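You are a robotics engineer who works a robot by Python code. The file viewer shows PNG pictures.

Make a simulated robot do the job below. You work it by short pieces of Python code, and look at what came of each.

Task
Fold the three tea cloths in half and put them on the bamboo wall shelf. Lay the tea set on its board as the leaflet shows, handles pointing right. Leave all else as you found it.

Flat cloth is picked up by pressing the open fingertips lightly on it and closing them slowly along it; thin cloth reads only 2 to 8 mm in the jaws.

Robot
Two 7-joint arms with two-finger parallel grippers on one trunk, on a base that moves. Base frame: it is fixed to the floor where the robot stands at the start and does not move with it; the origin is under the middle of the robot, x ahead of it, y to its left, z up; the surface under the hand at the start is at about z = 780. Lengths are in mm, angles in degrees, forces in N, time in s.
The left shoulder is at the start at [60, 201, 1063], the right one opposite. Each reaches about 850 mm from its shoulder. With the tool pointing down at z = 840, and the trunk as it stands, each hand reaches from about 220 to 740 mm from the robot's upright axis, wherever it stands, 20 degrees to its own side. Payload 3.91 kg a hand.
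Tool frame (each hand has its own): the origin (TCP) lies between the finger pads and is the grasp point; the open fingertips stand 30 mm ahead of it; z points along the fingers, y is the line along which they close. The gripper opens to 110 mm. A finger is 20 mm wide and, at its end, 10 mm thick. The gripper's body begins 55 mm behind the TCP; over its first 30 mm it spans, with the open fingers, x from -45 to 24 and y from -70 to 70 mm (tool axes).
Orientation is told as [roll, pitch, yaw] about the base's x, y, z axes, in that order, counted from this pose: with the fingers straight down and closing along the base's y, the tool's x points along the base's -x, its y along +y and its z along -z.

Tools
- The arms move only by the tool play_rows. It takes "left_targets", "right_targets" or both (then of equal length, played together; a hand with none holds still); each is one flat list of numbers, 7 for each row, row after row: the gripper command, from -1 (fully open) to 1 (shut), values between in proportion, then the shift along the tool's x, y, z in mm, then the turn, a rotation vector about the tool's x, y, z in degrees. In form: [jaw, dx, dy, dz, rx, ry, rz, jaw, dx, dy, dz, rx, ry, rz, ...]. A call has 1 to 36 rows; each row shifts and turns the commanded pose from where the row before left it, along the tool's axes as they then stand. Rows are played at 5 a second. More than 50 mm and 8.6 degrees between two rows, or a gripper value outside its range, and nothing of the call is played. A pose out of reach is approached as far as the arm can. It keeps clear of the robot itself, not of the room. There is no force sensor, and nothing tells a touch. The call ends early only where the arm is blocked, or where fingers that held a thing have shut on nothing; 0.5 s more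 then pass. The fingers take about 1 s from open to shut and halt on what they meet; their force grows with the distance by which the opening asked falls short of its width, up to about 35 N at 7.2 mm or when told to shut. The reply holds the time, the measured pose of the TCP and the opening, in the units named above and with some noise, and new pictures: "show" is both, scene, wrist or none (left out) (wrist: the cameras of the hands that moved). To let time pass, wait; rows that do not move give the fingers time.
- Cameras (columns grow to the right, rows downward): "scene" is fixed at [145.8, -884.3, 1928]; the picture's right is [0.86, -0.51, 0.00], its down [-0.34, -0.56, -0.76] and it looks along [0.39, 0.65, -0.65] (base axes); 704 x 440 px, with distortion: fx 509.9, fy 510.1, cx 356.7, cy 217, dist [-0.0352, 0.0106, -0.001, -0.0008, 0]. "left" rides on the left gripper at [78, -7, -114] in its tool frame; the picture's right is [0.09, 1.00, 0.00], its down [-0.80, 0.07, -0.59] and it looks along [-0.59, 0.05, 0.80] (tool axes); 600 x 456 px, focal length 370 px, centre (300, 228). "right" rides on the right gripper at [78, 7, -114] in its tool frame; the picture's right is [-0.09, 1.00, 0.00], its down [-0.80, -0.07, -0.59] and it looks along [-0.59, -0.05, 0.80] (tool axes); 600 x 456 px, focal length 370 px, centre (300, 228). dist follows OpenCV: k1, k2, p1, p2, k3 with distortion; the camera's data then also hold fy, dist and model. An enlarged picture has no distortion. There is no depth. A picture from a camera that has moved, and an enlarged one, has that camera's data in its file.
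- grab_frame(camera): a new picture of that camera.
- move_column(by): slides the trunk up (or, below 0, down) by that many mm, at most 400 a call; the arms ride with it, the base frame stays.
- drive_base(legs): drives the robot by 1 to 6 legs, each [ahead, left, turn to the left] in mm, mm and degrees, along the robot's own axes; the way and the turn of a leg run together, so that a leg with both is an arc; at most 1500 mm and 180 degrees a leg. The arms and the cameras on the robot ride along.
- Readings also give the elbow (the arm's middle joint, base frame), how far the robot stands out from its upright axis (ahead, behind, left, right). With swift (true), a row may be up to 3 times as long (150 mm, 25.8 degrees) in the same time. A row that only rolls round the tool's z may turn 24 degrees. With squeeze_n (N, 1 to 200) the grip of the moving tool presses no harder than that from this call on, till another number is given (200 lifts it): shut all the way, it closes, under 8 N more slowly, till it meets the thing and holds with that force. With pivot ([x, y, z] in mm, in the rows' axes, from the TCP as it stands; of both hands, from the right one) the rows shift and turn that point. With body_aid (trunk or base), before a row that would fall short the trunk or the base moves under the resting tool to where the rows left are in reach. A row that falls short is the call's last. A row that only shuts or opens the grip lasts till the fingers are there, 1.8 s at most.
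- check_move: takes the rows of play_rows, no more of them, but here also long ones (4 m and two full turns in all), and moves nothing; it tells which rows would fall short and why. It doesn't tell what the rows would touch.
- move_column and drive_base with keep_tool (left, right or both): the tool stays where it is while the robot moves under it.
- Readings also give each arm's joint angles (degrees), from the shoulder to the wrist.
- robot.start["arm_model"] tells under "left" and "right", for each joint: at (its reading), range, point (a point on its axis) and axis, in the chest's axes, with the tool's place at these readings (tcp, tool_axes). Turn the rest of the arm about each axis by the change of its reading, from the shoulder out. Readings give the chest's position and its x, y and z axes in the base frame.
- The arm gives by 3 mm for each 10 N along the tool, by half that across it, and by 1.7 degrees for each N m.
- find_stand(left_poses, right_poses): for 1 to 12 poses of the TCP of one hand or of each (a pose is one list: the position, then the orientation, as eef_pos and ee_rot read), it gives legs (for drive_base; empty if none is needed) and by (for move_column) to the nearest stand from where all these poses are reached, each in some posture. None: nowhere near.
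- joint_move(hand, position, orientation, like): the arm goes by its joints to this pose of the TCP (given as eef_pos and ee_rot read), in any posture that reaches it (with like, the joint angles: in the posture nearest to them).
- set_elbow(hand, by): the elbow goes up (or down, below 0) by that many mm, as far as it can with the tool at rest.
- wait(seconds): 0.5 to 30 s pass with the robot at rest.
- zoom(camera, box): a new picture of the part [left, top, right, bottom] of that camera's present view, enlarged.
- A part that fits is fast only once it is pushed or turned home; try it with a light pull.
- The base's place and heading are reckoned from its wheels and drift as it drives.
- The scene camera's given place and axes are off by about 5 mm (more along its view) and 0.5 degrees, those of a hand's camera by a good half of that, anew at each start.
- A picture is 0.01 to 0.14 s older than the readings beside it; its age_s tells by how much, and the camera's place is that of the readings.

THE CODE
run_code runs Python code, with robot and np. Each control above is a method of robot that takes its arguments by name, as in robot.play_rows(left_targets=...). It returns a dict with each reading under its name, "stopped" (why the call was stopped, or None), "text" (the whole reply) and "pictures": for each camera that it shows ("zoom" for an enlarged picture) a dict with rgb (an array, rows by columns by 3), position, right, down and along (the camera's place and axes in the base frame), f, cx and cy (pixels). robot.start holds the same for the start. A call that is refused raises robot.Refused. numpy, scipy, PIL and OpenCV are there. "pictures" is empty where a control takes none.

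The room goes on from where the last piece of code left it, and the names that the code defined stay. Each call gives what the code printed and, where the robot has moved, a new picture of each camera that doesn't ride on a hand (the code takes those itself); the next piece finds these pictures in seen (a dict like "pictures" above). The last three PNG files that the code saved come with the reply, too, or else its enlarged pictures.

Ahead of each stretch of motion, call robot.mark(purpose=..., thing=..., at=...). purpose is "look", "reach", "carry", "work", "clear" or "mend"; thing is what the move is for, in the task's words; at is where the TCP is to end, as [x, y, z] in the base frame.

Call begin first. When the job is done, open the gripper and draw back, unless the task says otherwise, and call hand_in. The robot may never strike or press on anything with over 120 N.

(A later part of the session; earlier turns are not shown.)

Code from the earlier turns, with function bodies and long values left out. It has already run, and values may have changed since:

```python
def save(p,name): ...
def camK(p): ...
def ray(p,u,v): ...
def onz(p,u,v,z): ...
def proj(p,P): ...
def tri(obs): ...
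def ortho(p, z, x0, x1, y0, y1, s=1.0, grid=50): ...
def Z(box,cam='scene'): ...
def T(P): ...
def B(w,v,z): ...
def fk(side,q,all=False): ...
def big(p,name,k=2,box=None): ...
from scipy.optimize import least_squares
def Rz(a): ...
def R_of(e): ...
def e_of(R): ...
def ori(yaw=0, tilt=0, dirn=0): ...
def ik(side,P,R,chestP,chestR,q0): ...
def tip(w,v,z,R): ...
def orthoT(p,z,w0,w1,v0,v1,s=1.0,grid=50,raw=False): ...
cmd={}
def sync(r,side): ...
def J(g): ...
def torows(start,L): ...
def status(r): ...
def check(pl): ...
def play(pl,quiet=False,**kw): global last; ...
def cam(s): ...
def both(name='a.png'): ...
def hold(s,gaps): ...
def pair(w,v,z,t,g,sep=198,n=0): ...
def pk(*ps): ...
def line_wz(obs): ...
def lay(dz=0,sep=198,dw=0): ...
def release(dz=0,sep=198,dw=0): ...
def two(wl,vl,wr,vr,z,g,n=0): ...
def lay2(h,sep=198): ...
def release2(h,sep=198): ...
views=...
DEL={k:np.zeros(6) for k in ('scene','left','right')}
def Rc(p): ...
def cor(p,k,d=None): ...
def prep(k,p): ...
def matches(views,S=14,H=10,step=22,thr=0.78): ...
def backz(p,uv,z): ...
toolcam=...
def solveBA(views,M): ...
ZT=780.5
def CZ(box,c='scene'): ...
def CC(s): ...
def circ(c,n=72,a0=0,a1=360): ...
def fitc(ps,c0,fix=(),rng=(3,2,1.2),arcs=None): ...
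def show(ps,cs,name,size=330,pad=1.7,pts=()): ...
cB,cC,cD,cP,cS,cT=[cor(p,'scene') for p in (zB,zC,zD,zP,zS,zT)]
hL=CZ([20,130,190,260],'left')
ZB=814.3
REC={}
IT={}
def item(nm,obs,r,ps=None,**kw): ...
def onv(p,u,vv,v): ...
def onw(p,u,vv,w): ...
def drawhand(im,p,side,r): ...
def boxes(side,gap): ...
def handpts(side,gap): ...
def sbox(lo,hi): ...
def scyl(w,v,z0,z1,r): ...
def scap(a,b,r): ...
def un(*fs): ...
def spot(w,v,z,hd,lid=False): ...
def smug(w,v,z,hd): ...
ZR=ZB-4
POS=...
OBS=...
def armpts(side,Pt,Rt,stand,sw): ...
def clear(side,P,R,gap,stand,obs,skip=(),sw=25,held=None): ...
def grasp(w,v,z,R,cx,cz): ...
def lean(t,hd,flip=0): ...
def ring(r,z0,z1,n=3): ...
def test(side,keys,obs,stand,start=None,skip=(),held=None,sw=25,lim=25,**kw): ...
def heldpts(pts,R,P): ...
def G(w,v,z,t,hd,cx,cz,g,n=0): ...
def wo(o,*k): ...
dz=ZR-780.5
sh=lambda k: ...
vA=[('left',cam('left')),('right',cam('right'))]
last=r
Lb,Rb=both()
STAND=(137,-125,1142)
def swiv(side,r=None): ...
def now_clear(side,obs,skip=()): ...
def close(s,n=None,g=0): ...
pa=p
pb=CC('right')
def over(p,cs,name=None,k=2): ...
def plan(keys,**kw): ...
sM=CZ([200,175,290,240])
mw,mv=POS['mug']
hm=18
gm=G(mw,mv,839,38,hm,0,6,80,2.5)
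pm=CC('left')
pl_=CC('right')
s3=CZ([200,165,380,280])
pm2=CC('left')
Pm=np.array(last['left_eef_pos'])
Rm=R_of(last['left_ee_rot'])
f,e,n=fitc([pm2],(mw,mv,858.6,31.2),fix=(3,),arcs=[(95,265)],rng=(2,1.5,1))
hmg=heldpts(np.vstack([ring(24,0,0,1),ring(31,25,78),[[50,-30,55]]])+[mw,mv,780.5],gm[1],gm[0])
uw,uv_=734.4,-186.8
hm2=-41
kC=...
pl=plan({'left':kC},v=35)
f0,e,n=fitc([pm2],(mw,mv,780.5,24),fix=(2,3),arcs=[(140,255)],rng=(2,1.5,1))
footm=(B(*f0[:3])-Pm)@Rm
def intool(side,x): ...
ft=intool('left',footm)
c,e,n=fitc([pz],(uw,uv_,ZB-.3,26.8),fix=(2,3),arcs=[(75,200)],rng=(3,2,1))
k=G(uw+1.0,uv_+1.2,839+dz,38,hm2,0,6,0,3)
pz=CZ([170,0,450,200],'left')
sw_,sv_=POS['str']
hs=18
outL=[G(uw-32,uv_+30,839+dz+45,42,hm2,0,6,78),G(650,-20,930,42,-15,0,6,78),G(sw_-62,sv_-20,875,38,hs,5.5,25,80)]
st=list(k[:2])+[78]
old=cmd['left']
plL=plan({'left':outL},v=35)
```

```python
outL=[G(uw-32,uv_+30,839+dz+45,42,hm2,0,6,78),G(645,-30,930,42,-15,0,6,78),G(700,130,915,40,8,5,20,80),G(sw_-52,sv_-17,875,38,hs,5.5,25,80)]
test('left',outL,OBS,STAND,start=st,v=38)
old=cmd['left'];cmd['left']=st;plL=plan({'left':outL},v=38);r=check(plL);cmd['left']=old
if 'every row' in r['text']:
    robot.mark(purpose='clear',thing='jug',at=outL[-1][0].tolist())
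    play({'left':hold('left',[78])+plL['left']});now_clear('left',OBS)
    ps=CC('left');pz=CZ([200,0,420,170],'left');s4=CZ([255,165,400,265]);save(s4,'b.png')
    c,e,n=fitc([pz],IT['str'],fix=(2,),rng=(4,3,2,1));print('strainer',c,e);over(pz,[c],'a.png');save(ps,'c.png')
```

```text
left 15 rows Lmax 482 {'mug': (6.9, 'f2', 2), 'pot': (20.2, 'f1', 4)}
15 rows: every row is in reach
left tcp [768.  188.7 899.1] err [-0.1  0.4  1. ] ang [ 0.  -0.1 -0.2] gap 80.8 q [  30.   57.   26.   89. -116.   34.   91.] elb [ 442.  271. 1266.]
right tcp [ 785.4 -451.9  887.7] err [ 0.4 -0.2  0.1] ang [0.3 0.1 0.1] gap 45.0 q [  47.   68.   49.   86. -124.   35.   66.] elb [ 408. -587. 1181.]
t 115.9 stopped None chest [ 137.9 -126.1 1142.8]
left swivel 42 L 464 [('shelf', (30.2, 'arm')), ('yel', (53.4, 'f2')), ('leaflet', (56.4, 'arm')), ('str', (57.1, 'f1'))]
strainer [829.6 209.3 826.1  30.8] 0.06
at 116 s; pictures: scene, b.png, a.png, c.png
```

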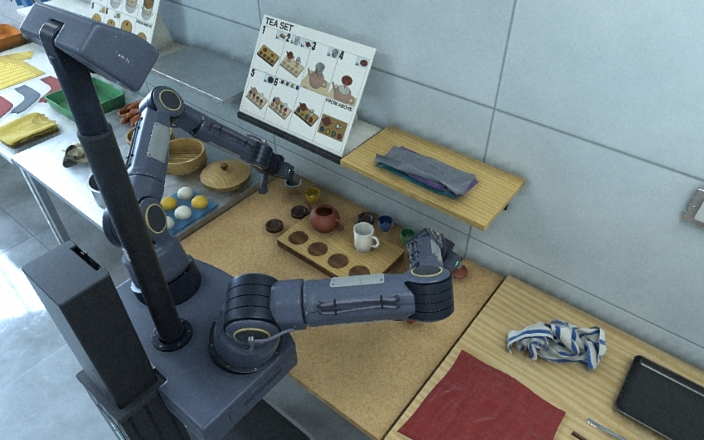

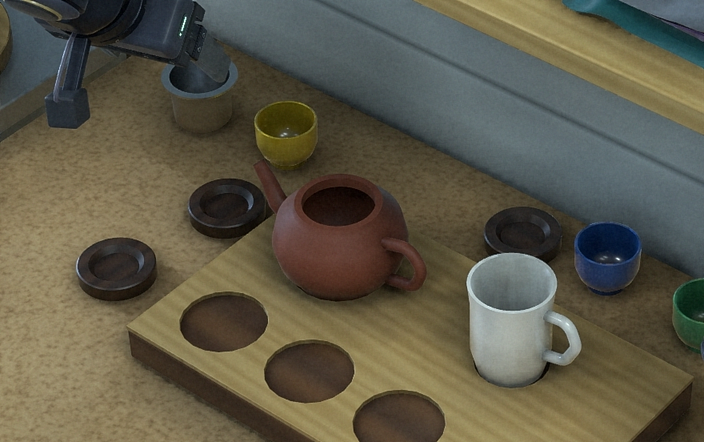

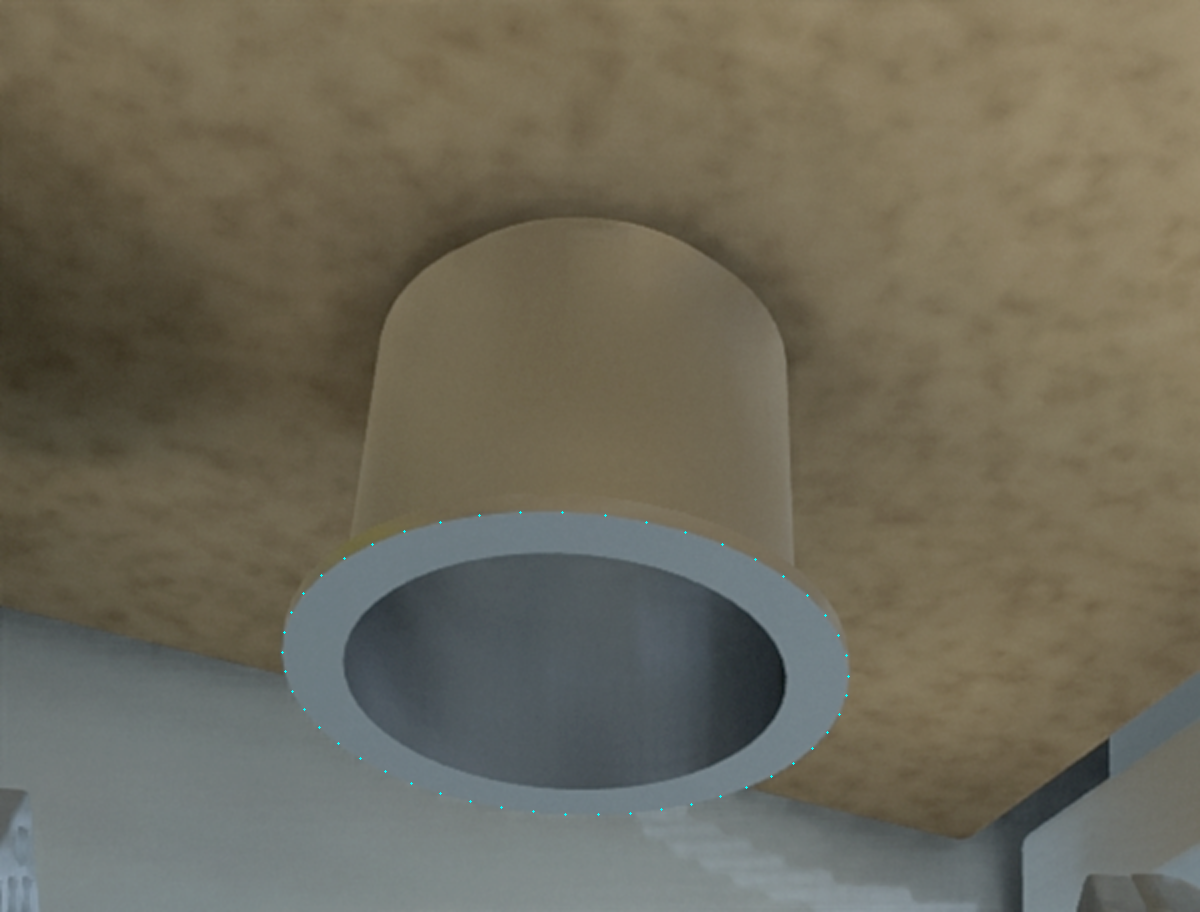

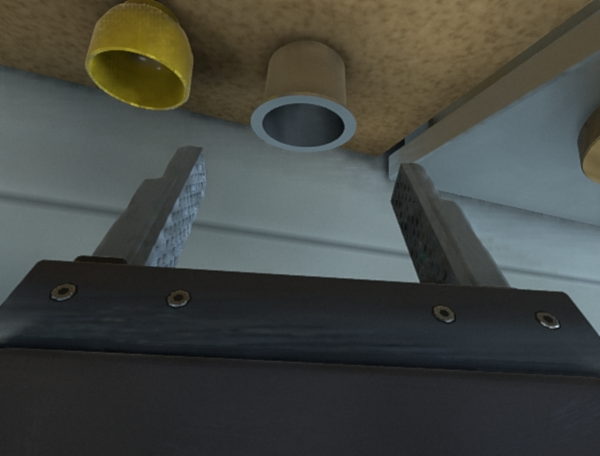

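```python
c,e,n=fitc([pz,cS],IT['str'],rng=(2,1.5,1));print(c,e)
sw_,sv_=830.0,209.1
gs_=G(sw_,sv_,824.8,38,hs,5.5,24.5,76,4)
test('left',[gs_],OBS,STAND,v=25)
robot.mark(purpose='reach',thing='strainer',at=gs_[0].tolist())
play(plan({'left':[gs_]},v=25),quiet=True);close('left',15)
pz=CZ([170,20,440,225],'left');c,e,n=fitc([pz],(sw_,sv_,826.1,30.9),fix=(3,),rng=(2,1.5,1),arcs=[(125,270)]);print(c,e)
c,e,n=fitc([pz],(sw_,sv_,826.1,24),fix=(2,),rng=(2,1.5,1));print(c,e);over(pz,[c],'a.png');save(CZ([260,150,330,205]),'b.png')
```

```text
[831.3 209.9 825.   31.1] 0.07
left 6 rows Lmax 528 {'str': (6.2, 'f2', 6), 'yel': (15.4, 'f2b', 6), 'shelf': (24.1, 'arm', 5)}
left tcp [819.6 205.5 848.3] err [-0.2 -0.2  0.8] ang [ 0.2 -0.1 -0.2] gap 60.2 q [  28.   68.   24.   72. -110.   30.   82.] elb [ 473.  256. 1210.]
right tcp [ 785.3 -451.8  887.7] err [ 0.3 -0.2  0.1] ang [0.3 0.1 0.1] gap 45.0 q [  47.   68.   49.   86. -124.   35.   66.] elb [ 408. -587. 1181.]
t 119.0 stopped None chest [ 138.1 -126.2 1142.8]
[829.4 207.4 826.7  30.9] 0.08
[830.1 208.1 826.1  24.2] 0.14
at 119 s; pictures: scene, a.png, b.png
```

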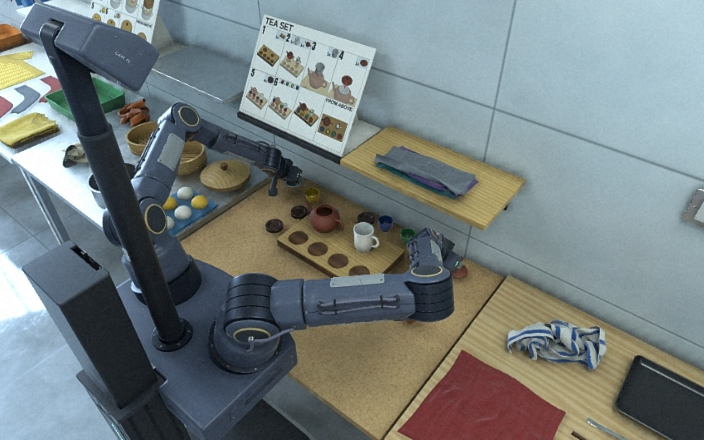

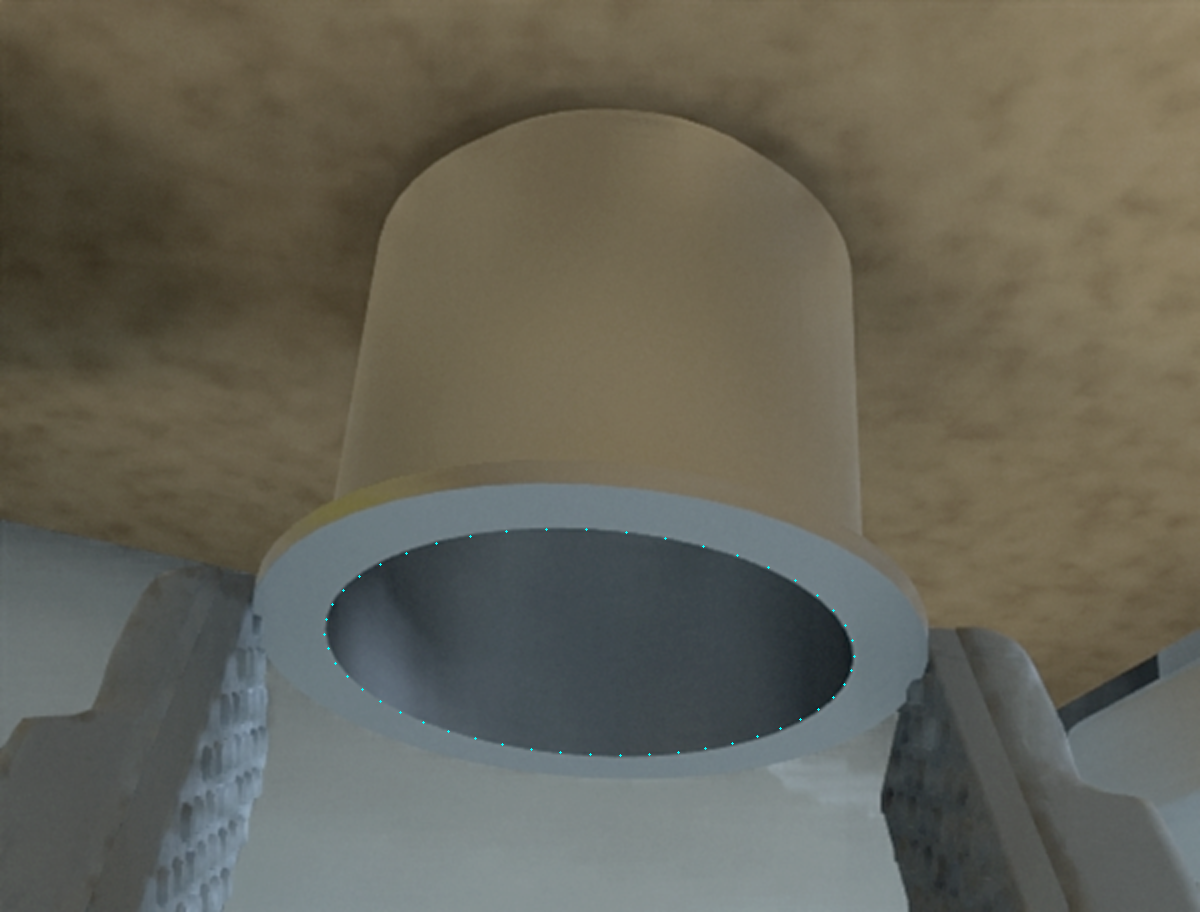

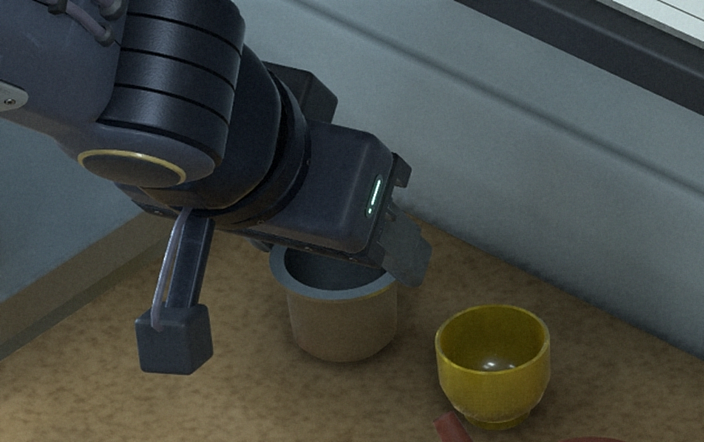

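```python
Ps=np.array(last['left_eef_pos']);Rs=R_of(last['left_ee_rot']);pzs=pz
strc=(B(*c[:3])-Ps)@Rs
hst=heldpts(np.vstack([ring(25.5,0,40),ring(31,44,44,1)])+[sw_,sv_,780.5],gs_[1],gs_[0])
ow,ov=734.6,-26.3;hs2=-30
kC=[G(sw_-8,sv_-2,842,38,hs,5.5,24.5,0,2),G(745,175,895,38,8,5.5,24.5,0),G(715,90,940,38,-12,5.5,24.5,0),G(ow-5,ov+15,938,38,hs2,5.5,24.5,0),G(ow,ov,932,38,hs2,5.5,24.5,0,2)]
test('left',[(*k[:2],60,k[3]) for k in kC],wo(OBS,'str'),STAND,held=hst,skip=('table',),v=32)
pl=plan({'left':kC},v=32);r=check(pl)
```

```text
left 16 rows Lmax 527 {'pot': (9.4, 'held', 16), 'shelf': (21.1, 'arm', 3)}
16 rows: every row is in reach
at 119 s; pictures: scene
```

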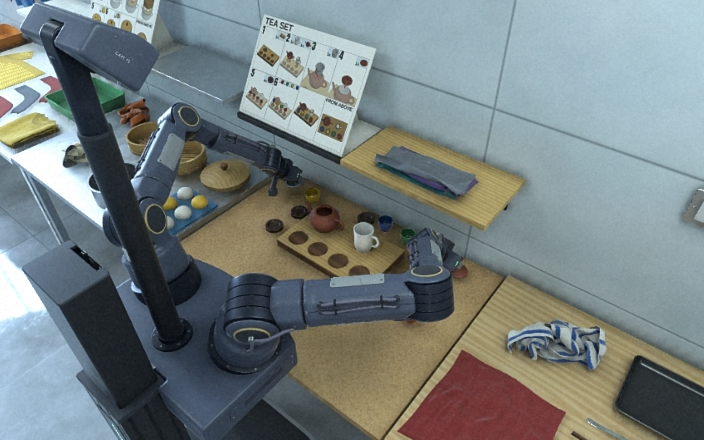

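```python
robot.mark(purpose='carry',thing='strainer',at=kC[-1][0].tolist())
play(pl);now_clear('left',wo(OBS,'str'))
pz=CZ([170,0,440,205],'left');s5=CZ([285,165,365,235]);X=intool('left',strc);print('strainer top',X)
a,e,n=fitc([pz],(*X,24.2),fix=(2,),rng=(2,1.5,1));print(a,e)
b,e,n=fitc([pz],(ow,ov,878.2,26.8),fix=(2,3),arcs=[(80,220)],rng=(2.5,1.5,1));print('mouth',b,e)
b2,e,n=fitc([pz],(*b[:3],32),fix=(2,3),arcs=[(70,230)],rng=(2,1.5,1));print('mouth outer',b2,e)
f0,e,n=fitc([pzs],(sw_,sv_-1,781,25),fix=(2,3),arcs=[(140,255)],rng=(2,1.5,1));print('foot at pick',f0,e)
f1,e,n=fitc([pz],(X[0],X[1],X[2]-45.1,25),fix=(2,3),arcs=[(92,207)],rng=(2,1.5,1));print('foot now',f1,e)
over(pz,[a,b,b2,f1],'a.png');over(s5,[a,b,f1],'b.png',k=1)
```

```text
left tcp [725.8 -21.3 955.3] err [ 0.5 -0.4  0.6] ang [-0.  -0.1  0.1] gap 60.0 q [ 14.  50.  24. 100. -95.  15.  51.] elb [ 448.  210. 1323.]
right tcp [ 785.3 -452.1  887.6] err [ 0.2 -0.5  0. ] ang [ 0.3  0.1 -0. ] gap 45.0 q [  47.   68.   49.   86. -124.   35.   66.] elb [ 408. -587. 1181.]
t 122.7 stopped None chest [ 137.9 -126.5 1142.8]
left swivel 38 L 421 [('shelf', (27.4, 'arm')), ('pot', (47.2, 'f1')), ('leaflet', (53.2, 'arm')), ('brk', (87.0, 'bump'))]
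strainer top [734.7 -27.4 933.1]
[735.7 -27.3 933.1  24.2] 0.1
mouth [735.  -27.3 878.2  26.8] 0.07
mouth outer [735.  -27.4 878.2  32. ] 0.08
foot at pick [829.9 210.9 781.   25. ] 0.19
foot now [734.7 -26.8 888.   25. ] 0.0
at 123 s; pictures: scene, a.png, b.png
```

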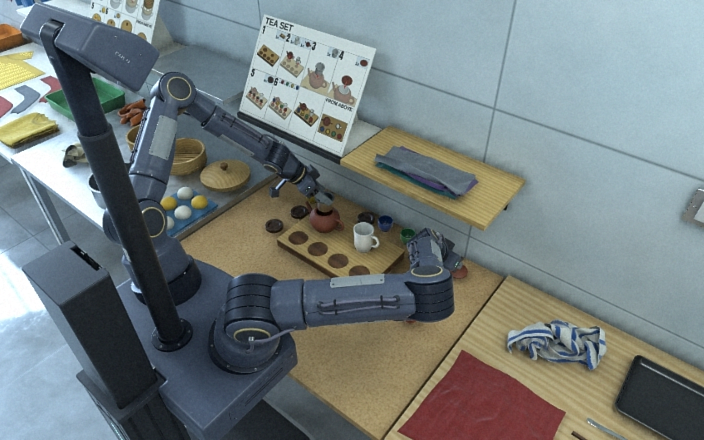

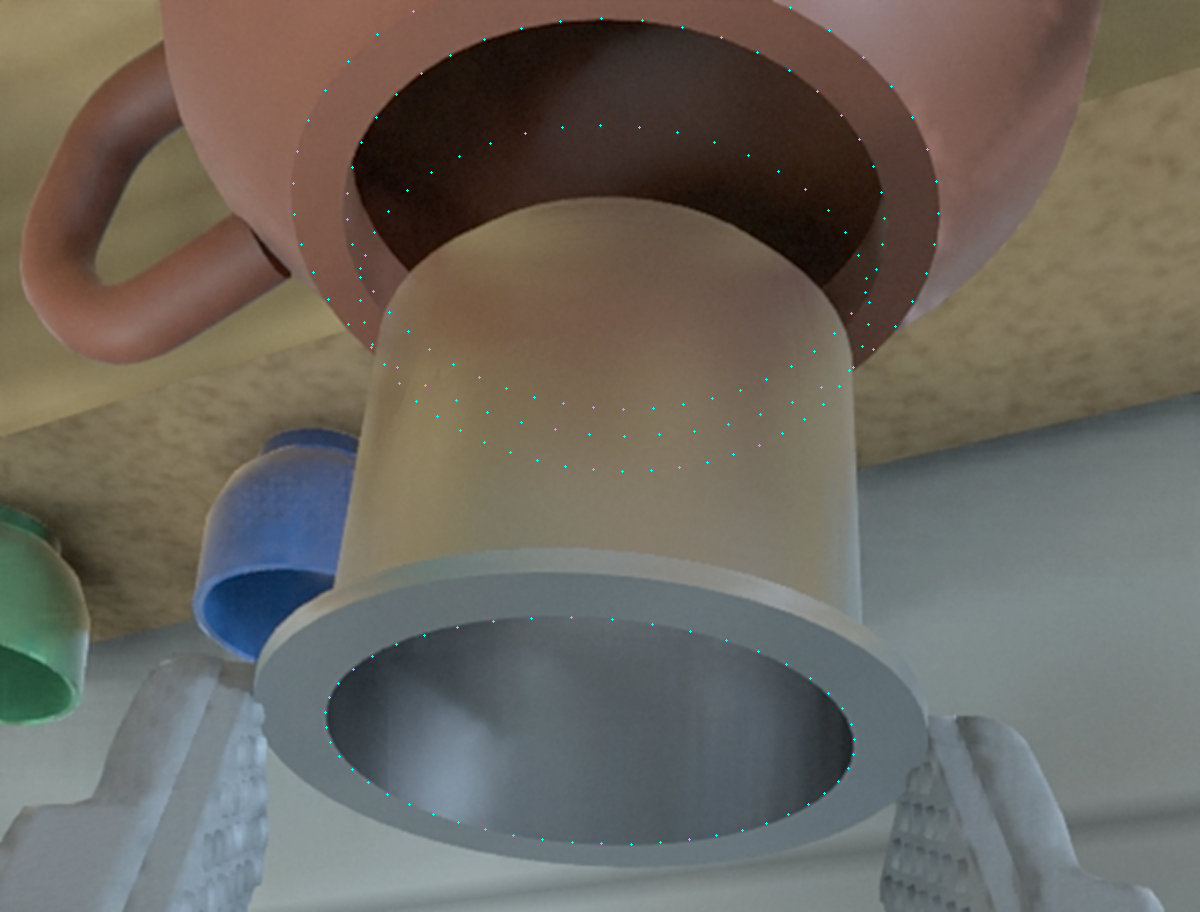

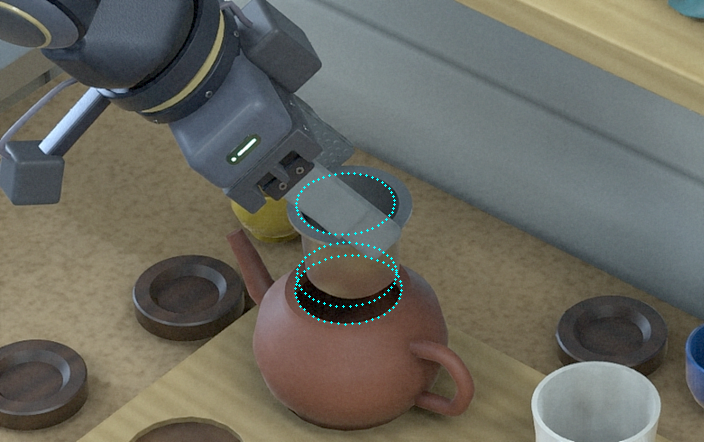

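```python
k=G(ow-0.5,ov,885,38,hs2,5.5,24.5,0,6)
play(plan({'left':[k]},win=1.5));pz=CZ([170,20,440,225],'left');save(pz,'a.png');save(CZ([295,185,355,235]),'b.png')
```

```text
left tcp [725.  -21.6 908.4] err [ 0.2 -0.6  0.7] ang [-0.1 -0.2  0. ] gap 60.0 q [  19.   58.   27.   98. -114.   17.   64.] elb [ 467.  223. 1280.]
right tcp [ 785.4 -452.   887.6] err [ 0.3 -0.4  0. ] ang [ 0.3  0.1 -0. ] gap 45.0 q [  47.   68.   49.   86. -124.   35.   66.] elb [ 408. -587. 1181.]
t 124.5 stopped None chest [ 138.  -126.4 1142.8]
at 125 s; pictures: scene, a.png, b.png
```

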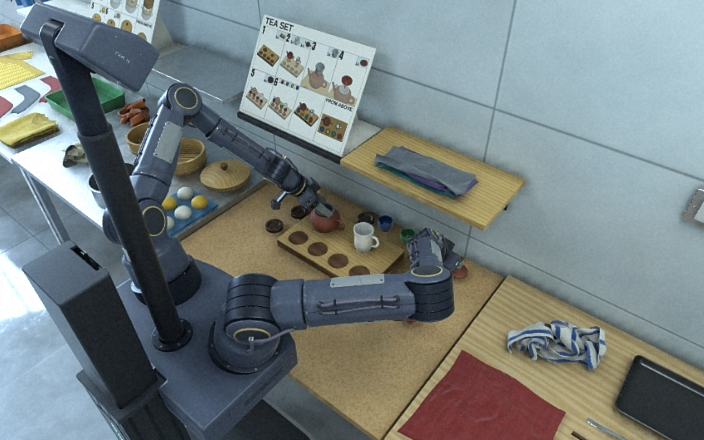

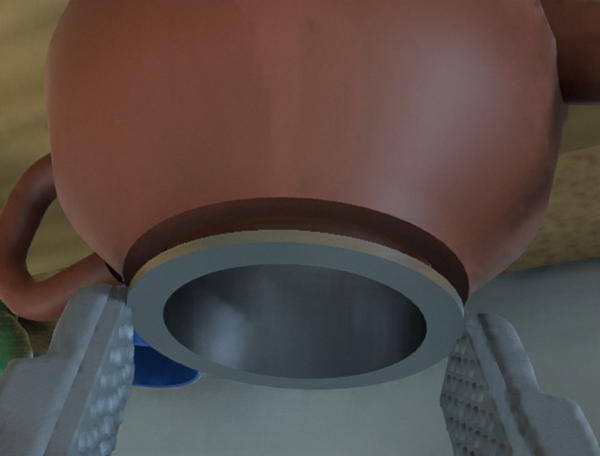

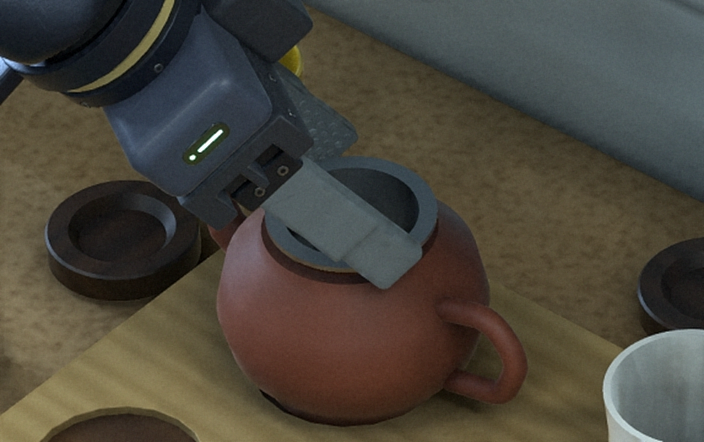

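```python
del OBS['str'];OBS['pot']=un(spot(735,-27,ZR,-90),scyl(735,-27,870,881,31))
def search(it,side,z,cx,cz,gap,obs,ts=(15,20,25,30,35,40,45,50),hds=range(-90,91,10),n=6):
    out=[]
    for t in ts:
        for hd in hds:
            R=lean(t,hd);res,L=clear(side,grasp(*POS[it],z,R,cx,cz),R,gap,STAND,obs,skip=(it,'table'))
            if L<635:
                m=sorted(res.items(),key=lambda x:x[1][0]);out.append((m[0][1][0],t,hd,round(L),m[:3]))
    print(it,side);[print('   ',o[1:]) for o in sorted(out,reverse=True)[:n]]
c1w,c1v=POS['co1']
outL=[G(ow-25,ov+14,915,38,hs2,5.5,24.5,74),G(640,80,900,32,-10,6,25,76),G(c1w-25,c1v,850,25,0,6,25,76)]
st=list(k[:2])+[74]
test('left',outL,OBS,STAND,start=st,v=35)
old=cmd['left'];cmd['left']=st;plL=plan({'left':outL},v=35);r=check(plL);cmd['left']=old
if 'every row' in r['text']:
    robot.mark(purpose='clear',thing='strainer',at=outL[-1][0].tolist())
    play({'left':hold('left',[74])+plL['left']})
    s6=CZ([295,185,355,235]);a,e,n=fitc([s6],(735,-27,880.7,24.2),fix=(2,),rng=(2,1.5,1));print(a,e);over(s6,[a],'b.png',k=1)
    pz=CZ([230,20,370,135],'right');s7=CZ([430,250,485,290])
    ld,e,n=fitc([pz,s7],IT['lid'],rng=(2,1.5,1));print('lid',ld,e)
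    kn,e,n=fitc([pz,s7],(ld[0],ld[1],814.4,6),rng=(2,1.5,1));print('knob',kn,e)
    over(pz,[ld,kn],'a.png')
```

```text
left 9 rows Lmax 423 {'pot': (3.3, 'f2', 1)}
9 rows: every row is in reach
left tcp [619.2 124.2 875.7] err [0.5 0.1 0.5] ang [-0.   0.   0.1] gap 74.0 q [  35.   50.   28.  115. -117.   32.   86.] elb [ 407.  291. 1296.]
right tcp [ 785.3 -451.8  887.7] err [ 0.3 -0.2  0.1] ang [0.3 0.1 0.1] gap 45.0 q [  47.   68.   49.   86. -124.   35.   66.] elb [ 408. -587. 1180.]
t 127.4 stopped None chest [ 137.6 -126.2 1142.8]
[736.8 -28.  880.7  24.4] 0.04
lid [ 855.  -456.5  787.7   31. ] 0.13
knob [ 854.1 -455.7  815.1    5.6] 0.35
at 127 s; pictures: scene, b.png, a.png
```

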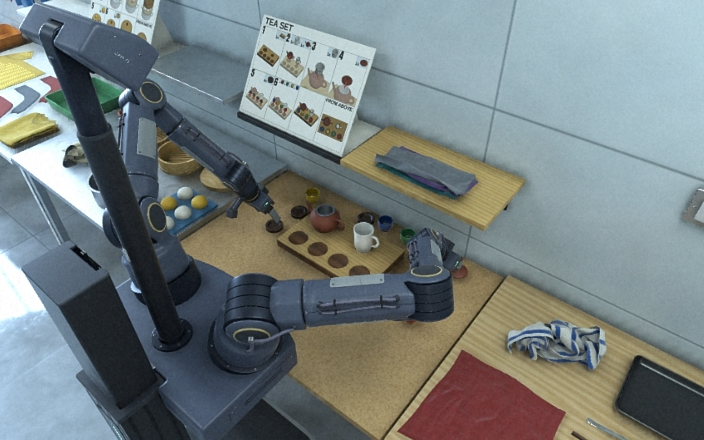

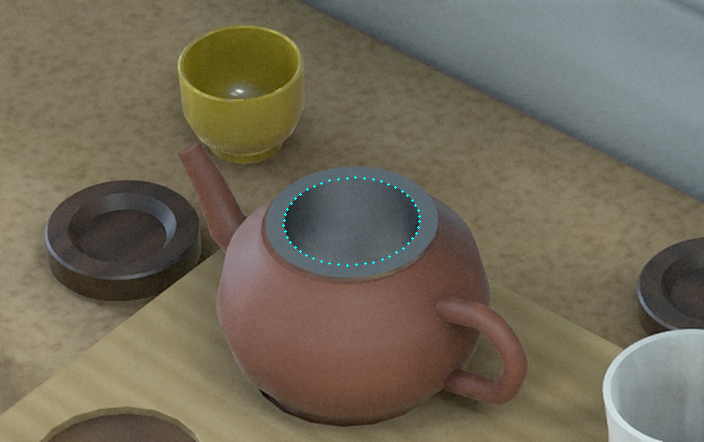

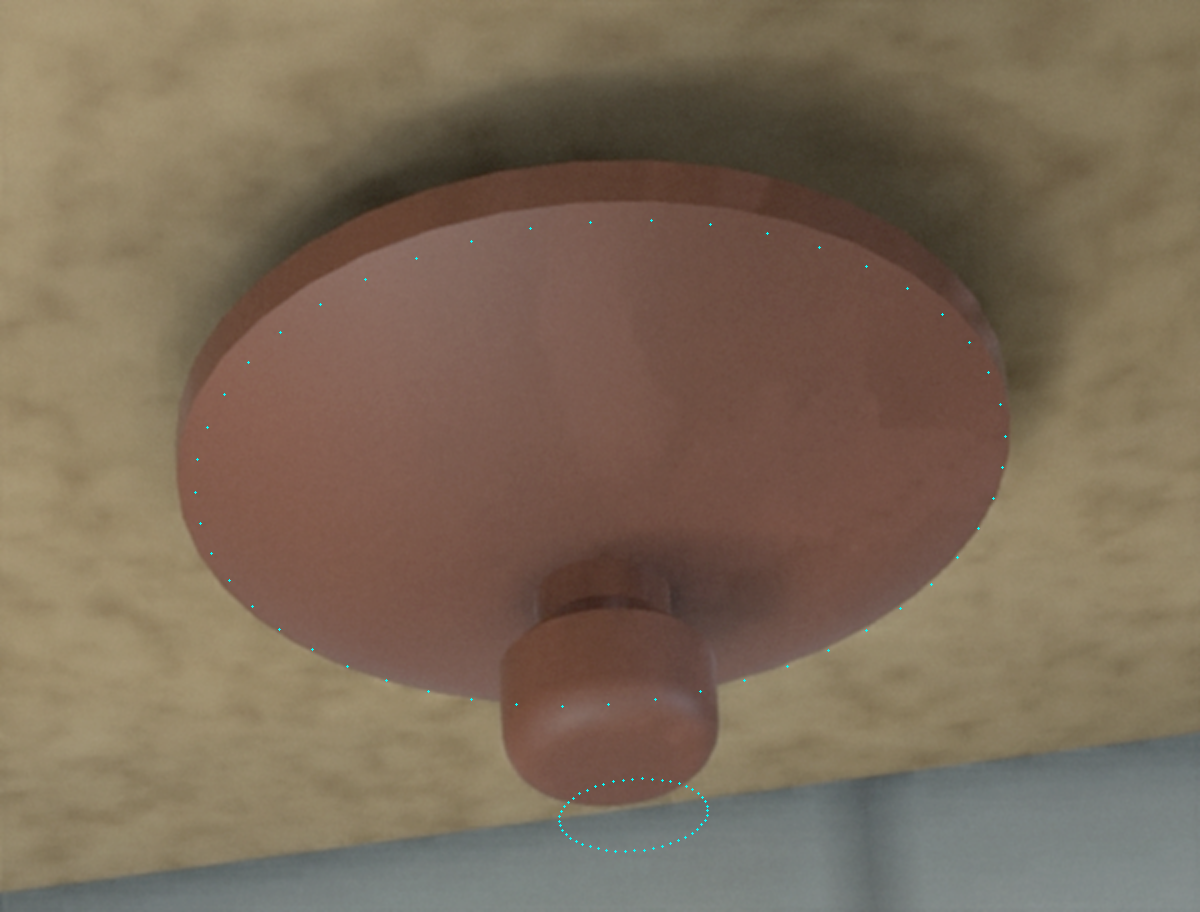

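```python
X=T(onz(pz,297,226,791.1));print(X)
l1,e,n=fitc([pz],(*X,31.3),fix=(2,),rng=(1.2,1,.7));print('hand only',l1,e)
l2,e,n=fitc([pz,cP,hL],l1,rng=(1.5,1,.7));print('all',l2,e)
for nm,uv in (('knob top',(305.5,378)),('knob mid',(304.5,352)),('knob bottom',(304,333)),('neck base',(302.5,298))):
    d=T(ray(pz,*uv));o=T(pz['position']);t=((l1[:2]-o[:2])@d[:2])/(d[:2]@d[:2]);print(nm,o+t*d)
print('knob r',(718-501)/4/pz['f']*((B(*l1[:2],808)-pz['position'])@pz['along']))
over(pz,[l1,(*l1[:2],812.5,6),(*l1[:2],805,7.4),(*l1[:2],799,4.6)],'a.png')
big(cP,'b.png',4,[350,60,510,200])
```

```text
[ 844.5 -455.6  791.1]
hand only [ 846.  -455.7  791.1   31.6] 0.23
all [ 846.  -456.1  791.2   31.7] 0.3
knob top [ 845.9 -456.   814.6]
knob mid [ 845.9 -455.9  810.5]
knob bottom [ 846.  -455.8  807.5]
neck base [ 846.  -455.7  801.9]
knob r 7.870820213448919
at 127 s; pictures: a.png, b.png
```

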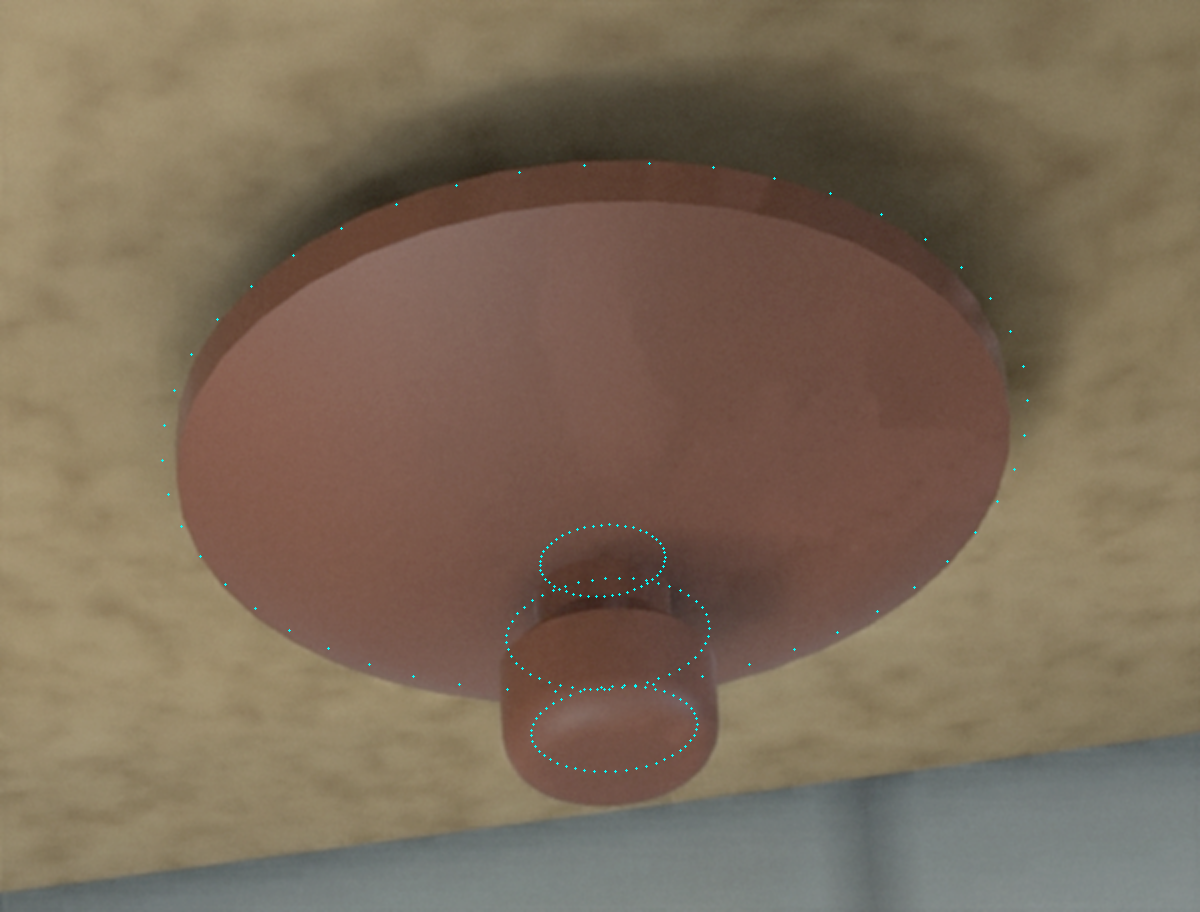

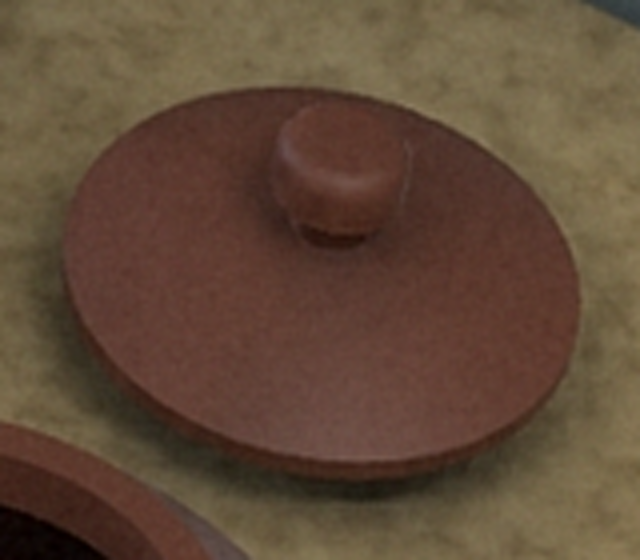

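```python
def circpts(p,pts,z):
    Q=np.array([T(onz(p,u,v,z))[:2] for u,v in pts]);A=np.c_[2*Q,np.ones(len(Q))];s=np.linalg.lstsq(A,(Q**2).sum(1),rcond=None)[0];return np.r_[s[:2],z,np.sqrt(s[2]+s[:2]@s[:2])]
ph=[((u+.5)/2-.5,(v+.5)/2-.5) for u,v in [(630,201),(177,470),(1011,435),(430,688),(800,663),(400,240),(850,240),(250,600),(950,565)]]
pc_=[(350+(u+.5)/4-.5,60+(v+.5)/4-.5) for u,v in [(63,245),(300,87),(581,300),(350,462),(150,125),(500,165),(150,385),(500,425)]]
for z in (789,790,791,792,793,794): print(circpts(pz,ph,z),circpts(cP,pc_,z))
```

```text
[ 851.8 -456.2  789.    31.3] [ 853.9 -457.   789.    30.6]
[ 850.3 -456.1  790.    31.1] [ 853.  -457.4  790.    30.6]
[ 848.8 -455.9  791.    30.8] [ 852.1 -457.7  791.    30.6]
[ 847.3 -455.7  792.    30.6] [ 851.2 -458.1  792.    30.6]
[ 845.8 -455.5  793.    30.4] [ 850.3 -458.5  793.    30.5]
[ 844.3 -455.4  794.    30.1] [ 849.4 -458.9  794.    30.5]
at 127 s; pictures: none, as the robot has not moved
```

```python
DEL0={k:v.copy() for k,v in DEL.items()}
V2=[(k,cor(p,k),0) for k,p in views]+[(k,cor(p,k),0) for k,p in vA]
V2+=[('left',cor(Lb,'left'),1),('right',cor(Rb,'right'),1),('right',pa,1),('right',pb,1),('right',pl_,1),('right',CC('right'),1),('right',CZ([100,0,500,140],'right'),1),('left',pm,1),('left',ps,1),('left',CC('left'),1),('left',CZ([100,0,500,200],'left'),1),('left',pzs,1)]
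V2+=[('scene',cP,0),('scene',sM,0),('scene',CZ([225,195,345,270]),0)]
for k in DEL: DEL[k]=np.zeros(6)
try:
    M2=matches([(k,p) for k,p,_ in V2],S=8,H=10,step=16,thr=0.72)
finally:
    DEL.update({k:v.copy() for k,v in DEL0.items()})
for m in M2:
    if m[1]>=33 and (V2[m[0]][0]=='scene' or V2[m[1]][0]=='scene') and len(m[2])>3: print(m[0],V2[m[0]][0],m[1],V2[m[1]][0],len(m[2]),T(np.r_[np.median(m[4],0),0]),m[4].std(0))
def solve2(V,M):
    hv=[i for i,v in enumerate(V) if v[0]!='scene'];idx={i:n for n,i in enumerate(hv)};c0=B(137,-125,0)
    def un_(x): return {'scene':x[:6],'left':x[6:12],'right':x[12:18]},x[18],x[19:22],x[22:].reshape(-1,6)
    def f(x):
        D,z,dr,E=un_(x);C=[];Rd=Rz(dr[2])
        for i,(k,p,g) in enumerate(V):
            q=cor(p,k,D[k]+(E[idx[i]] if i in idx else 0))
            if g:
                q['position']=Rd@(q['position']-c0)+c0+B(dr[0],dr[1],0)
                for a in('right','down','along'): q[a]=Rd@q[a]
            C.append(q)
        r=np.concatenate([((backz(C[i],a,ZT+z)-backz(C[j],b,ZT+z))[:,:2]/0.7).ravel() for i,j,a,b,_ in M]);r=np.sign(r)*np.sqrt(2*np.log1p(r*r/2)+1e-12)
        pr=[(D['scene']+DEL0['scene'])/[6,6,8,.6,.6,.6],(D['left']+DEL0['left'])/[2,2,2,.3,.3,.3],(D['right']+DEL0['right'])/[2,2,2,.3,.3,.3],[z/0.6],dr/[2,2,.2],(E/[.4,.4,.4,.08,.08,.08]).ravel()]
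        pr.append((proj(cor(toolcam['left'],'left',D['left']+DEL0['left']),[10,0,30])-[305.3,153])/[0.7,4])
        pr.append((proj(cor(toolcam['right'],'right',D['right']+DEL0['right']),[10,0,30])-[299.5,155])/[0.7,4])
        return np.concatenate([r]+pr)
    s=least_squares(f,np.zeros(22+6*len(hv)),max_nfev=12);D,z,dr,E=un_(s.x);cov=np.sqrt(np.diag(np.linalg.inv(s.jac.T@s.jac)))
    with np.printoptions(precision=2): print(D,z,dr,'sd',cov[:22],'E',E.std(0),s.fun[-4:])
    return D,z,dr
D2,z2,dr2=solve2(V2,M2);save(np.zeros((8,8,3),np.uint8),'a.png')
```

```text
2 scene 34 right 5 [ 0.7 -5.7  0. ] [0.2 0.2]
2 scene 36 right 12 [ 1.7 -6.9  0. ] [0.9 0.3]
2 scene 37 right 12 [ 1.3 -5.3  0. ] [1.3 0.7]
2 scene 38 right 12 [ 1.7 -5.5  0. ] [1.4 0.7]
2 scene 39 right 12 [ 3.7 -1.8  0. ] [0.3 0.4]
2 scene 40 right 12 [ 3.8 -1.6  0. ] [0.4 0.5]
2 scene 41 right 12 [ 3.7 -1.7  0. ] [0.3 0.3]
3 scene 34 right 12 [-0.9 -5.9  0. ] [0.4 0.3]
3 scene 36 right 5 [-1.8 -7.1  0. ] [0.1 0.2]
4 scene 33 left 12 [-1.5  0.3  0. ] [1.3 0.3]
4 scene 35 left 12 [-1.1  0.4  0. ] [0.7 0.1]
4 scene 42 left 12 [-1.2  0.7  0. ] [0.6 0.2]
4 scene 43 left 12 [0.1 0.6 0. ] [0.5 0.1]
4 scene 44 left 12 [-0.1  0.8  0. ] [0.7 0.1]
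4 scene 45 left 12 [-0.5  0.7  0. ] [0.8 0.1]
5 scene 33 left 12 [-0.9  0.4  0. ] [0.4 0.2]
5 scene 42 left 12 [-1.   0.7  0. ] [0.7 0.2]
5 scene 44 left 12 [0.1 0.9 0. ] [0.2 0.1]
5 scene 45 left 12 [-0.   0.8  0. ] [0.2 0.1]
6 scene 33 left 12 [-2.2  0.6  0. ] [0.4 0.2]
6 scene 35 left 12 [-1.   0.8  0. ] [0.6 0.2]
6 scene 39 right 10 [ 3.5 -0.7  0. ] [0.3 0.2]
6 scene 40 right 11 [ 3.6 -0.6  0. ] [0.3 0.3]
6 scene 41 right 6 [ 3.6 -1.1  0. ] [0.2 0.2]
6 scene 43 left 12 [0.2 0.9 0. ] [0.5 0.1]
6 scene 44 left 12 [-0.4  1.1  0. ] [0.4 0.1]
6 scene 45 left 12 [-0.7  0.9  0. ] [0.7 0.2]
7 scene 34 right 9 [ 0.4 -5.8  0. ] [0.2 0.2]
7 scene 36 right 12 [ 1.7 -6.9  0. ] [0.8 0.4]
7 scene 37 right 12 [ 1.3 -5.3  0. ] [1.5 0.9]
7 scene 38 right 12 [ 1.5 -5.2  0. ] [1.5 1. ]
7 scene 39 right 12 [ 3.8 -1.7  0. ] [0.3 0.4]
7 scene 40 right 12 [ 3.8 -1.6  0. ] [0.4 0.5]
7 scene 41 right 12 [ 3.8 -1.7  0. ] [0.3 0.3]
8 scene 33 left 12 [-2.1  0.2  0. ] [0.8 0.3]
8 scene 35 left 12 [-1.1  0.3  0. ] [0.7 0.1]
8 scene 43 left 12 [0.1 0.5 0. ] [0.6 0.1]
8 scene 44 left 12 [-0.3  0.8  0. ] [0.6 0.1]
8 scene 45 left 12 [-0.7  0.5  0. ] [0.8 0.2]
9 left 48 scene 12 [ 0.4 -1.5  0. ] [0.1 0.2]
9 left 49 scene 12 [ 0.7 -1.5  0. ] [0.3 0.1]
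10 left 49 scene 5 [-0.2 -0.7  0. ] [0.1 0.1]
13 left 47 scene 12 [0.7 0.7 0. ] [0.2 0.2]
14 left 47 scene 12 [-0.2  0.6  0. ] [0.2 0.1]
17 left 47 scene 12 [-0.3  0.2  0. ] [0.2 0.2]
18 left 48 scene 4 [ 0.1 -0.1  0. ] [0.1 0.1]
19 left 48 scene 4 [-0.2 -0.2  0. ] [0.  0.2]
20 left 47 scene 12 [0.3 0.6 0. ] [0.2 0.2]
21 right 47 scene 12 [-0.4  0.6  0. ] [0.2 0.1]
25 right 47 scene 12 [-0.4  0.2  0. ] [0.1 0.1]
26 right 47 scene 12 [ 0.3 -0.   0. ] [0.1 0.1]
29 right 47 scene 12 [-0.3 -0.3  0. ] [0.2 0.1]
31 right 49 scene 5 [-0.  -0.1  0. ] [0.1 0.1]
32 right 47 scene 12 [ 0.3 -0.2  0. ] [0.2 0.1]
33 left 48 scene 12 [ 1.7 -0.2  0. ] [0.8 0.3]
33 left 49 scene 12 [ 1.5 -0.2  0. ] [1.  0.3]
35 left 48 scene 12 [ 0.8 -0.3  0. ] [0.2 0.1]
35 left 49 scene 12 [ 1.1 -0.4  0. ] [0.7 0.2]
36 right 47 scene 12 [-1.8  7.   0. ] [0.9 0.2]
37 right 47 scene 6 [-1.5  5.4  0. ] [0.2 0.3]
38 right 47 scene 10 [-1.8  5.4  0. ] [0.9 0.4]
39 right 47 scene 12 [-3.8  1.8  0. ] [0.3 0.4]
40 right 47 scene 12 [-3.9  1.7  0. ] [0.3 0.5]
41 right 47 scene 12 [-3.7  1.8  0. ] [0.3 0.4]
42 left 48 scene 12 [ 0.9 -0.6  0. ] [0.8 0.2]
42 left 49 scene 12 [ 1.1 -0.6  0. ] [0.6 0.2]
43 left 48 scene 12 [-0.3 -0.5  0. ] [0.2 0.1]
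43 left 49 scene 5 [ 1.2 -1.3  0. ] [0.3 0.2]
44 left 48 scene 12 [-0.1 -0.8  0. ] [0.3 0.2]
44 left 49 scene 12 [ 0.3 -1.   0. ] [0.6 0.2]
45 left 48 scene 12 [ 0.4 -0.8  0. ] [0.3 0.2]
45 left 49 scene 12 [ 0.6 -0.8  0. ] [0.8 0.2]
{'scene': array([-0.4 , -0.39,  2.07, -0.01, -0.01, -0.04]), 'left': array([ 0.2 , -0.77,  0.26,  0.06,  0.06,  0.08]), 'right': array([-0.08,  0.45,  1.42, -0.06, -0.  , -0.07])} -0.4906491084486032 [ 0.93 -0.02  0.04] sd [0.7  0.65 0.54 0.02 0.03 0.02 0.18 0.24 0.23 0.03 0.03 0.03 0.18 0.26 0.2  0.03 0.04 0.03 0.27 0.26 0.37 0.03] E [0.21 0.21 0.34 0.04 0.04 0.06] [-2.86  0.53  0.29 -1.01]
at 127 s; pictures: a.png
```

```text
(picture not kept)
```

```python
def upd(i):
    k,p,g=V2[i];q=cor(p,k,D2[k])
    if g: q['position']=q['position']+B(dr2[0],dr2[1],0)
    return q
for i,j,a,b,_ in M2:
    if j>=33 and j<47 and i in (2,4,7) and len(a)>3:
        d=T(backz(upd(i),a,ZT+z2)-backz(upd(j),b,ZT+z2));P=T(backz(upd(j),b,ZT+z2));o=T(V2[j][1]['position'])
        # best camera shift for this view alone
        f=lambda x:((backz(upd(i),a,ZT+z2)-backz({**upd(j),'position':upd(j)['position']+B(*x)},b,ZT+z2))[:,:2]).ravel()
        s=least_squares(f,np.zeros(3),loss='soft_l1');print(i,j,V2[j][0],'res',np.median(d,0),'cam',o,'pts',P.mean(0),'shift',s.x,np.abs(s.fun).mean().round(2))
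```

```text
2 34 right res [ 0.5 -1.2  0. ] cam [ 590.9 -301.2  931. ] pts [ 688.5 -544.3  780. ] shift [-0.7  2.   2. ] 0.12
2 36 right res [ 0.  -1.9  0. ] cam [ 657.4 -234.8  930.8] pts [ 811.3 -517.6  780. ] shift [-0.7 -1.   0.5] 0.11
2 37 right res [ 0.3 -0.7  0. ] cam [ 739.2 -329.4  856.3] pts [ 800.1 -519.   780. ] shift [-0.2  0.1  0.4] 0.21
2 38 right res [ 0.8 -0.9  0. ] cam [ 738.9 -330.5  857.6] pts [ 802.4 -520.9  780. ] shift [0.  0.3 0.5] 0.19
2 39 right res [0.5 0.6 0. ] cam [ 653.4 -433.7  920.6] pts [ 864.5 -481.2  780. ] shift [ 0.6  0.6 -0.1] 0.1
2 40 right res [0.6 0.7 0. ] cam [ 653.4 -433.9  920.7] pts [ 864.4 -470.4  780. ] shift [ 0.7  0.7 -0.1] 0.12
2 41 right res [0.4 0.7 0. ] cam [ 653.4 -433.9  920.7] pts [ 865.8 -504.3  780. ] shift [ 0.5  0.7 -0. ] 0.07
4 33 left res [-0.2  0.7  0. ] cam [390.3 111.7 943. ] pts [656.9 189.9 780. ] shift [ 0.7  1.  -0.7] 0.16
4 35 left res [-0.6  0.8  0. ] cam [456.7 177.3 942.7] pts [768.5 193.8 780. ] shift [-0.8  0.7  0.2] 0.2
4 42 left res [-0.8  0.8  0. ] cam [423.2 185.8 885.7] pts [610.2 166.1 780. ] shift [-0.1  0.7 -0.4] 0.1
4 43 left res [-0.2  1.2  0. ] cam [647.7 141.8 940.6] pts [821.7 232.2 780. ] shift [-0.1  1.3 -0.2] 0.1
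4 44 left res [-0.3  1.2  0. ] cam [503.3 116.3 945.5] pts [731.1 174.7 780. ] shift [-0.1  1.4 -0.1] 0.16
4 45 left res [-0.4  1.1  0. ] cam [503.3 116.3 945.5] pts [736.1 162.7 780. ] shift [ 0.1  1.2 -0.4] 0.13
7 34 right res [ 0.4 -1.2  0. ] cam [ 590.9 -301.2  931. ] pts [ 677.4 -543.4  780. ] shift [-0.2  0.7  1.2] 0.08
7 36 right res [ 0.1 -2.   0. ] cam [ 657.4 -234.8  930.8] pts [ 808.6 -520.3  780. ] shift [-0.5 -1.1  0.4] 0.14
7 37 right res [ 0.4 -0.7  0. ] cam [ 739.2 -329.4  856.3] pts [ 782.2 -518.   780. ] shift [-0.1  0.2  0.4] 0.26
7 38 right res [ 0.7 -0.7  0. ] cam [ 738.9 -330.5  857.6] pts [ 775.5 -513.3  780. ] shift [0.1 0.3 0.5] 0.24
7 39 right res [0.6 0.7 0. ] cam [ 653.4 -433.7  920.6] pts [ 864.5 -481.2  780. ] shift [ 0.7  0.6 -0.1] 0.1
7 40 right res [0.7 0.7 0. ] cam [ 653.4 -433.9  920.7] pts [ 864.4 -460.4  780. ] shift [0.7 0.7 0. ] 0.12
7 41 right res [0.5 0.7 0. ] cam [ 653.4 -433.9  920.7] pts [ 865.8 -504.3  780. ] shift [ 0.5  0.7 -0. ] 0.05
at 127 s; pictures: none, as the robot has not moved
```

```python
for k in DEL: DEL[k]=DEL0[k]+D2[k]
ZT=780.0;SOFF=B(-1.0,-0.8,0)
def sh_(q): q['position']=q['position']+SOFF;return q
def CZ(box,c='scene'):
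    q=cor(Z(box,c),c);return sh_(q) if c=='scene' else q
def rc(p,k='scene',old=True):
    q=cor(p,k,D2[k]);return sh_(q) if old else q
pz2=rc(pz,'right',False);cP2=rc(cP)
for z in (790,791,792): print(circpts(pz2,ph,z),circpts(cP2,pc_,z))
l1=circpts(pz2,ph,791)
for nm,uv in (('knob top',(305.5,378)),('knob mid',(304.5,352)),('knob bottom',(304,333)),('neck base',(302.5,298))):
    d=T(ray(pz2,*uv));o=T(pz2['position']);t=((l1[:2]-o[:2])@d[:2])/(d[:2]@d[:2]);print(nm,o+t*d)
s8=CZ([272,195,392,285]);lc=CZ([0,0,330,250],'left')
c,e,n=fitc([s8,lc],REC['c1'],rng=(2,1.5,1));print('c1 free z',c,e)
ZB=813.8
for k in ('c1','c2','c3','c4'):
    c,e,n=fitc([s8 if k!='c4' else rc(cB)],(*REC[k][:2],ZB,31.6),fix=(2,),rng=(2.5,1.5,1));print(k,c,e);REC[k]=c
mo,e,n=fitc([s8],(736,-28,880.2,24.3),fix=(2,),rng=(2,1.5,1));print('strainer',mo,e)
over(s8,[REC['c1'],REC['c2'],REC['c3'],mo],'a.png',k=1);over(lc,[REC['c1'],mo],'b.png',k=1)
```

```text
[ 852.4 -456.6  790.    31.2] [ 852.1 -457.   790.    30.6]
[ 850.9 -456.4  791.    30.9] [ 851.2 -457.4  791.    30.6]
[ 849.3 -456.2  792.    30.7] [ 850.3 -457.7  792.    30.5]
knob top [ 850.8 -456.9  813.1]
knob mid [ 850.8 -456.7  808.9]
knob bottom [ 850.8 -456.6  805.9]
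neck base [ 850.8 -456.5  800.2]
c1 free z [637.7   1.7 814.1  31.7] 0.09
c1 [637.8   1.9 813.8  31.7] 0.09
c2 [638.3 -80.1 813.8  31.7] 0.09
c3 [ 638.8 -162.   813.8   31.8] 0.09
c4 [ 639.2 -243.8  813.8   31.7] 0.1
strainer [736.  -27.7 880.2  24.4] 0.08
at 127 s; pictures: a.png, b.png
```

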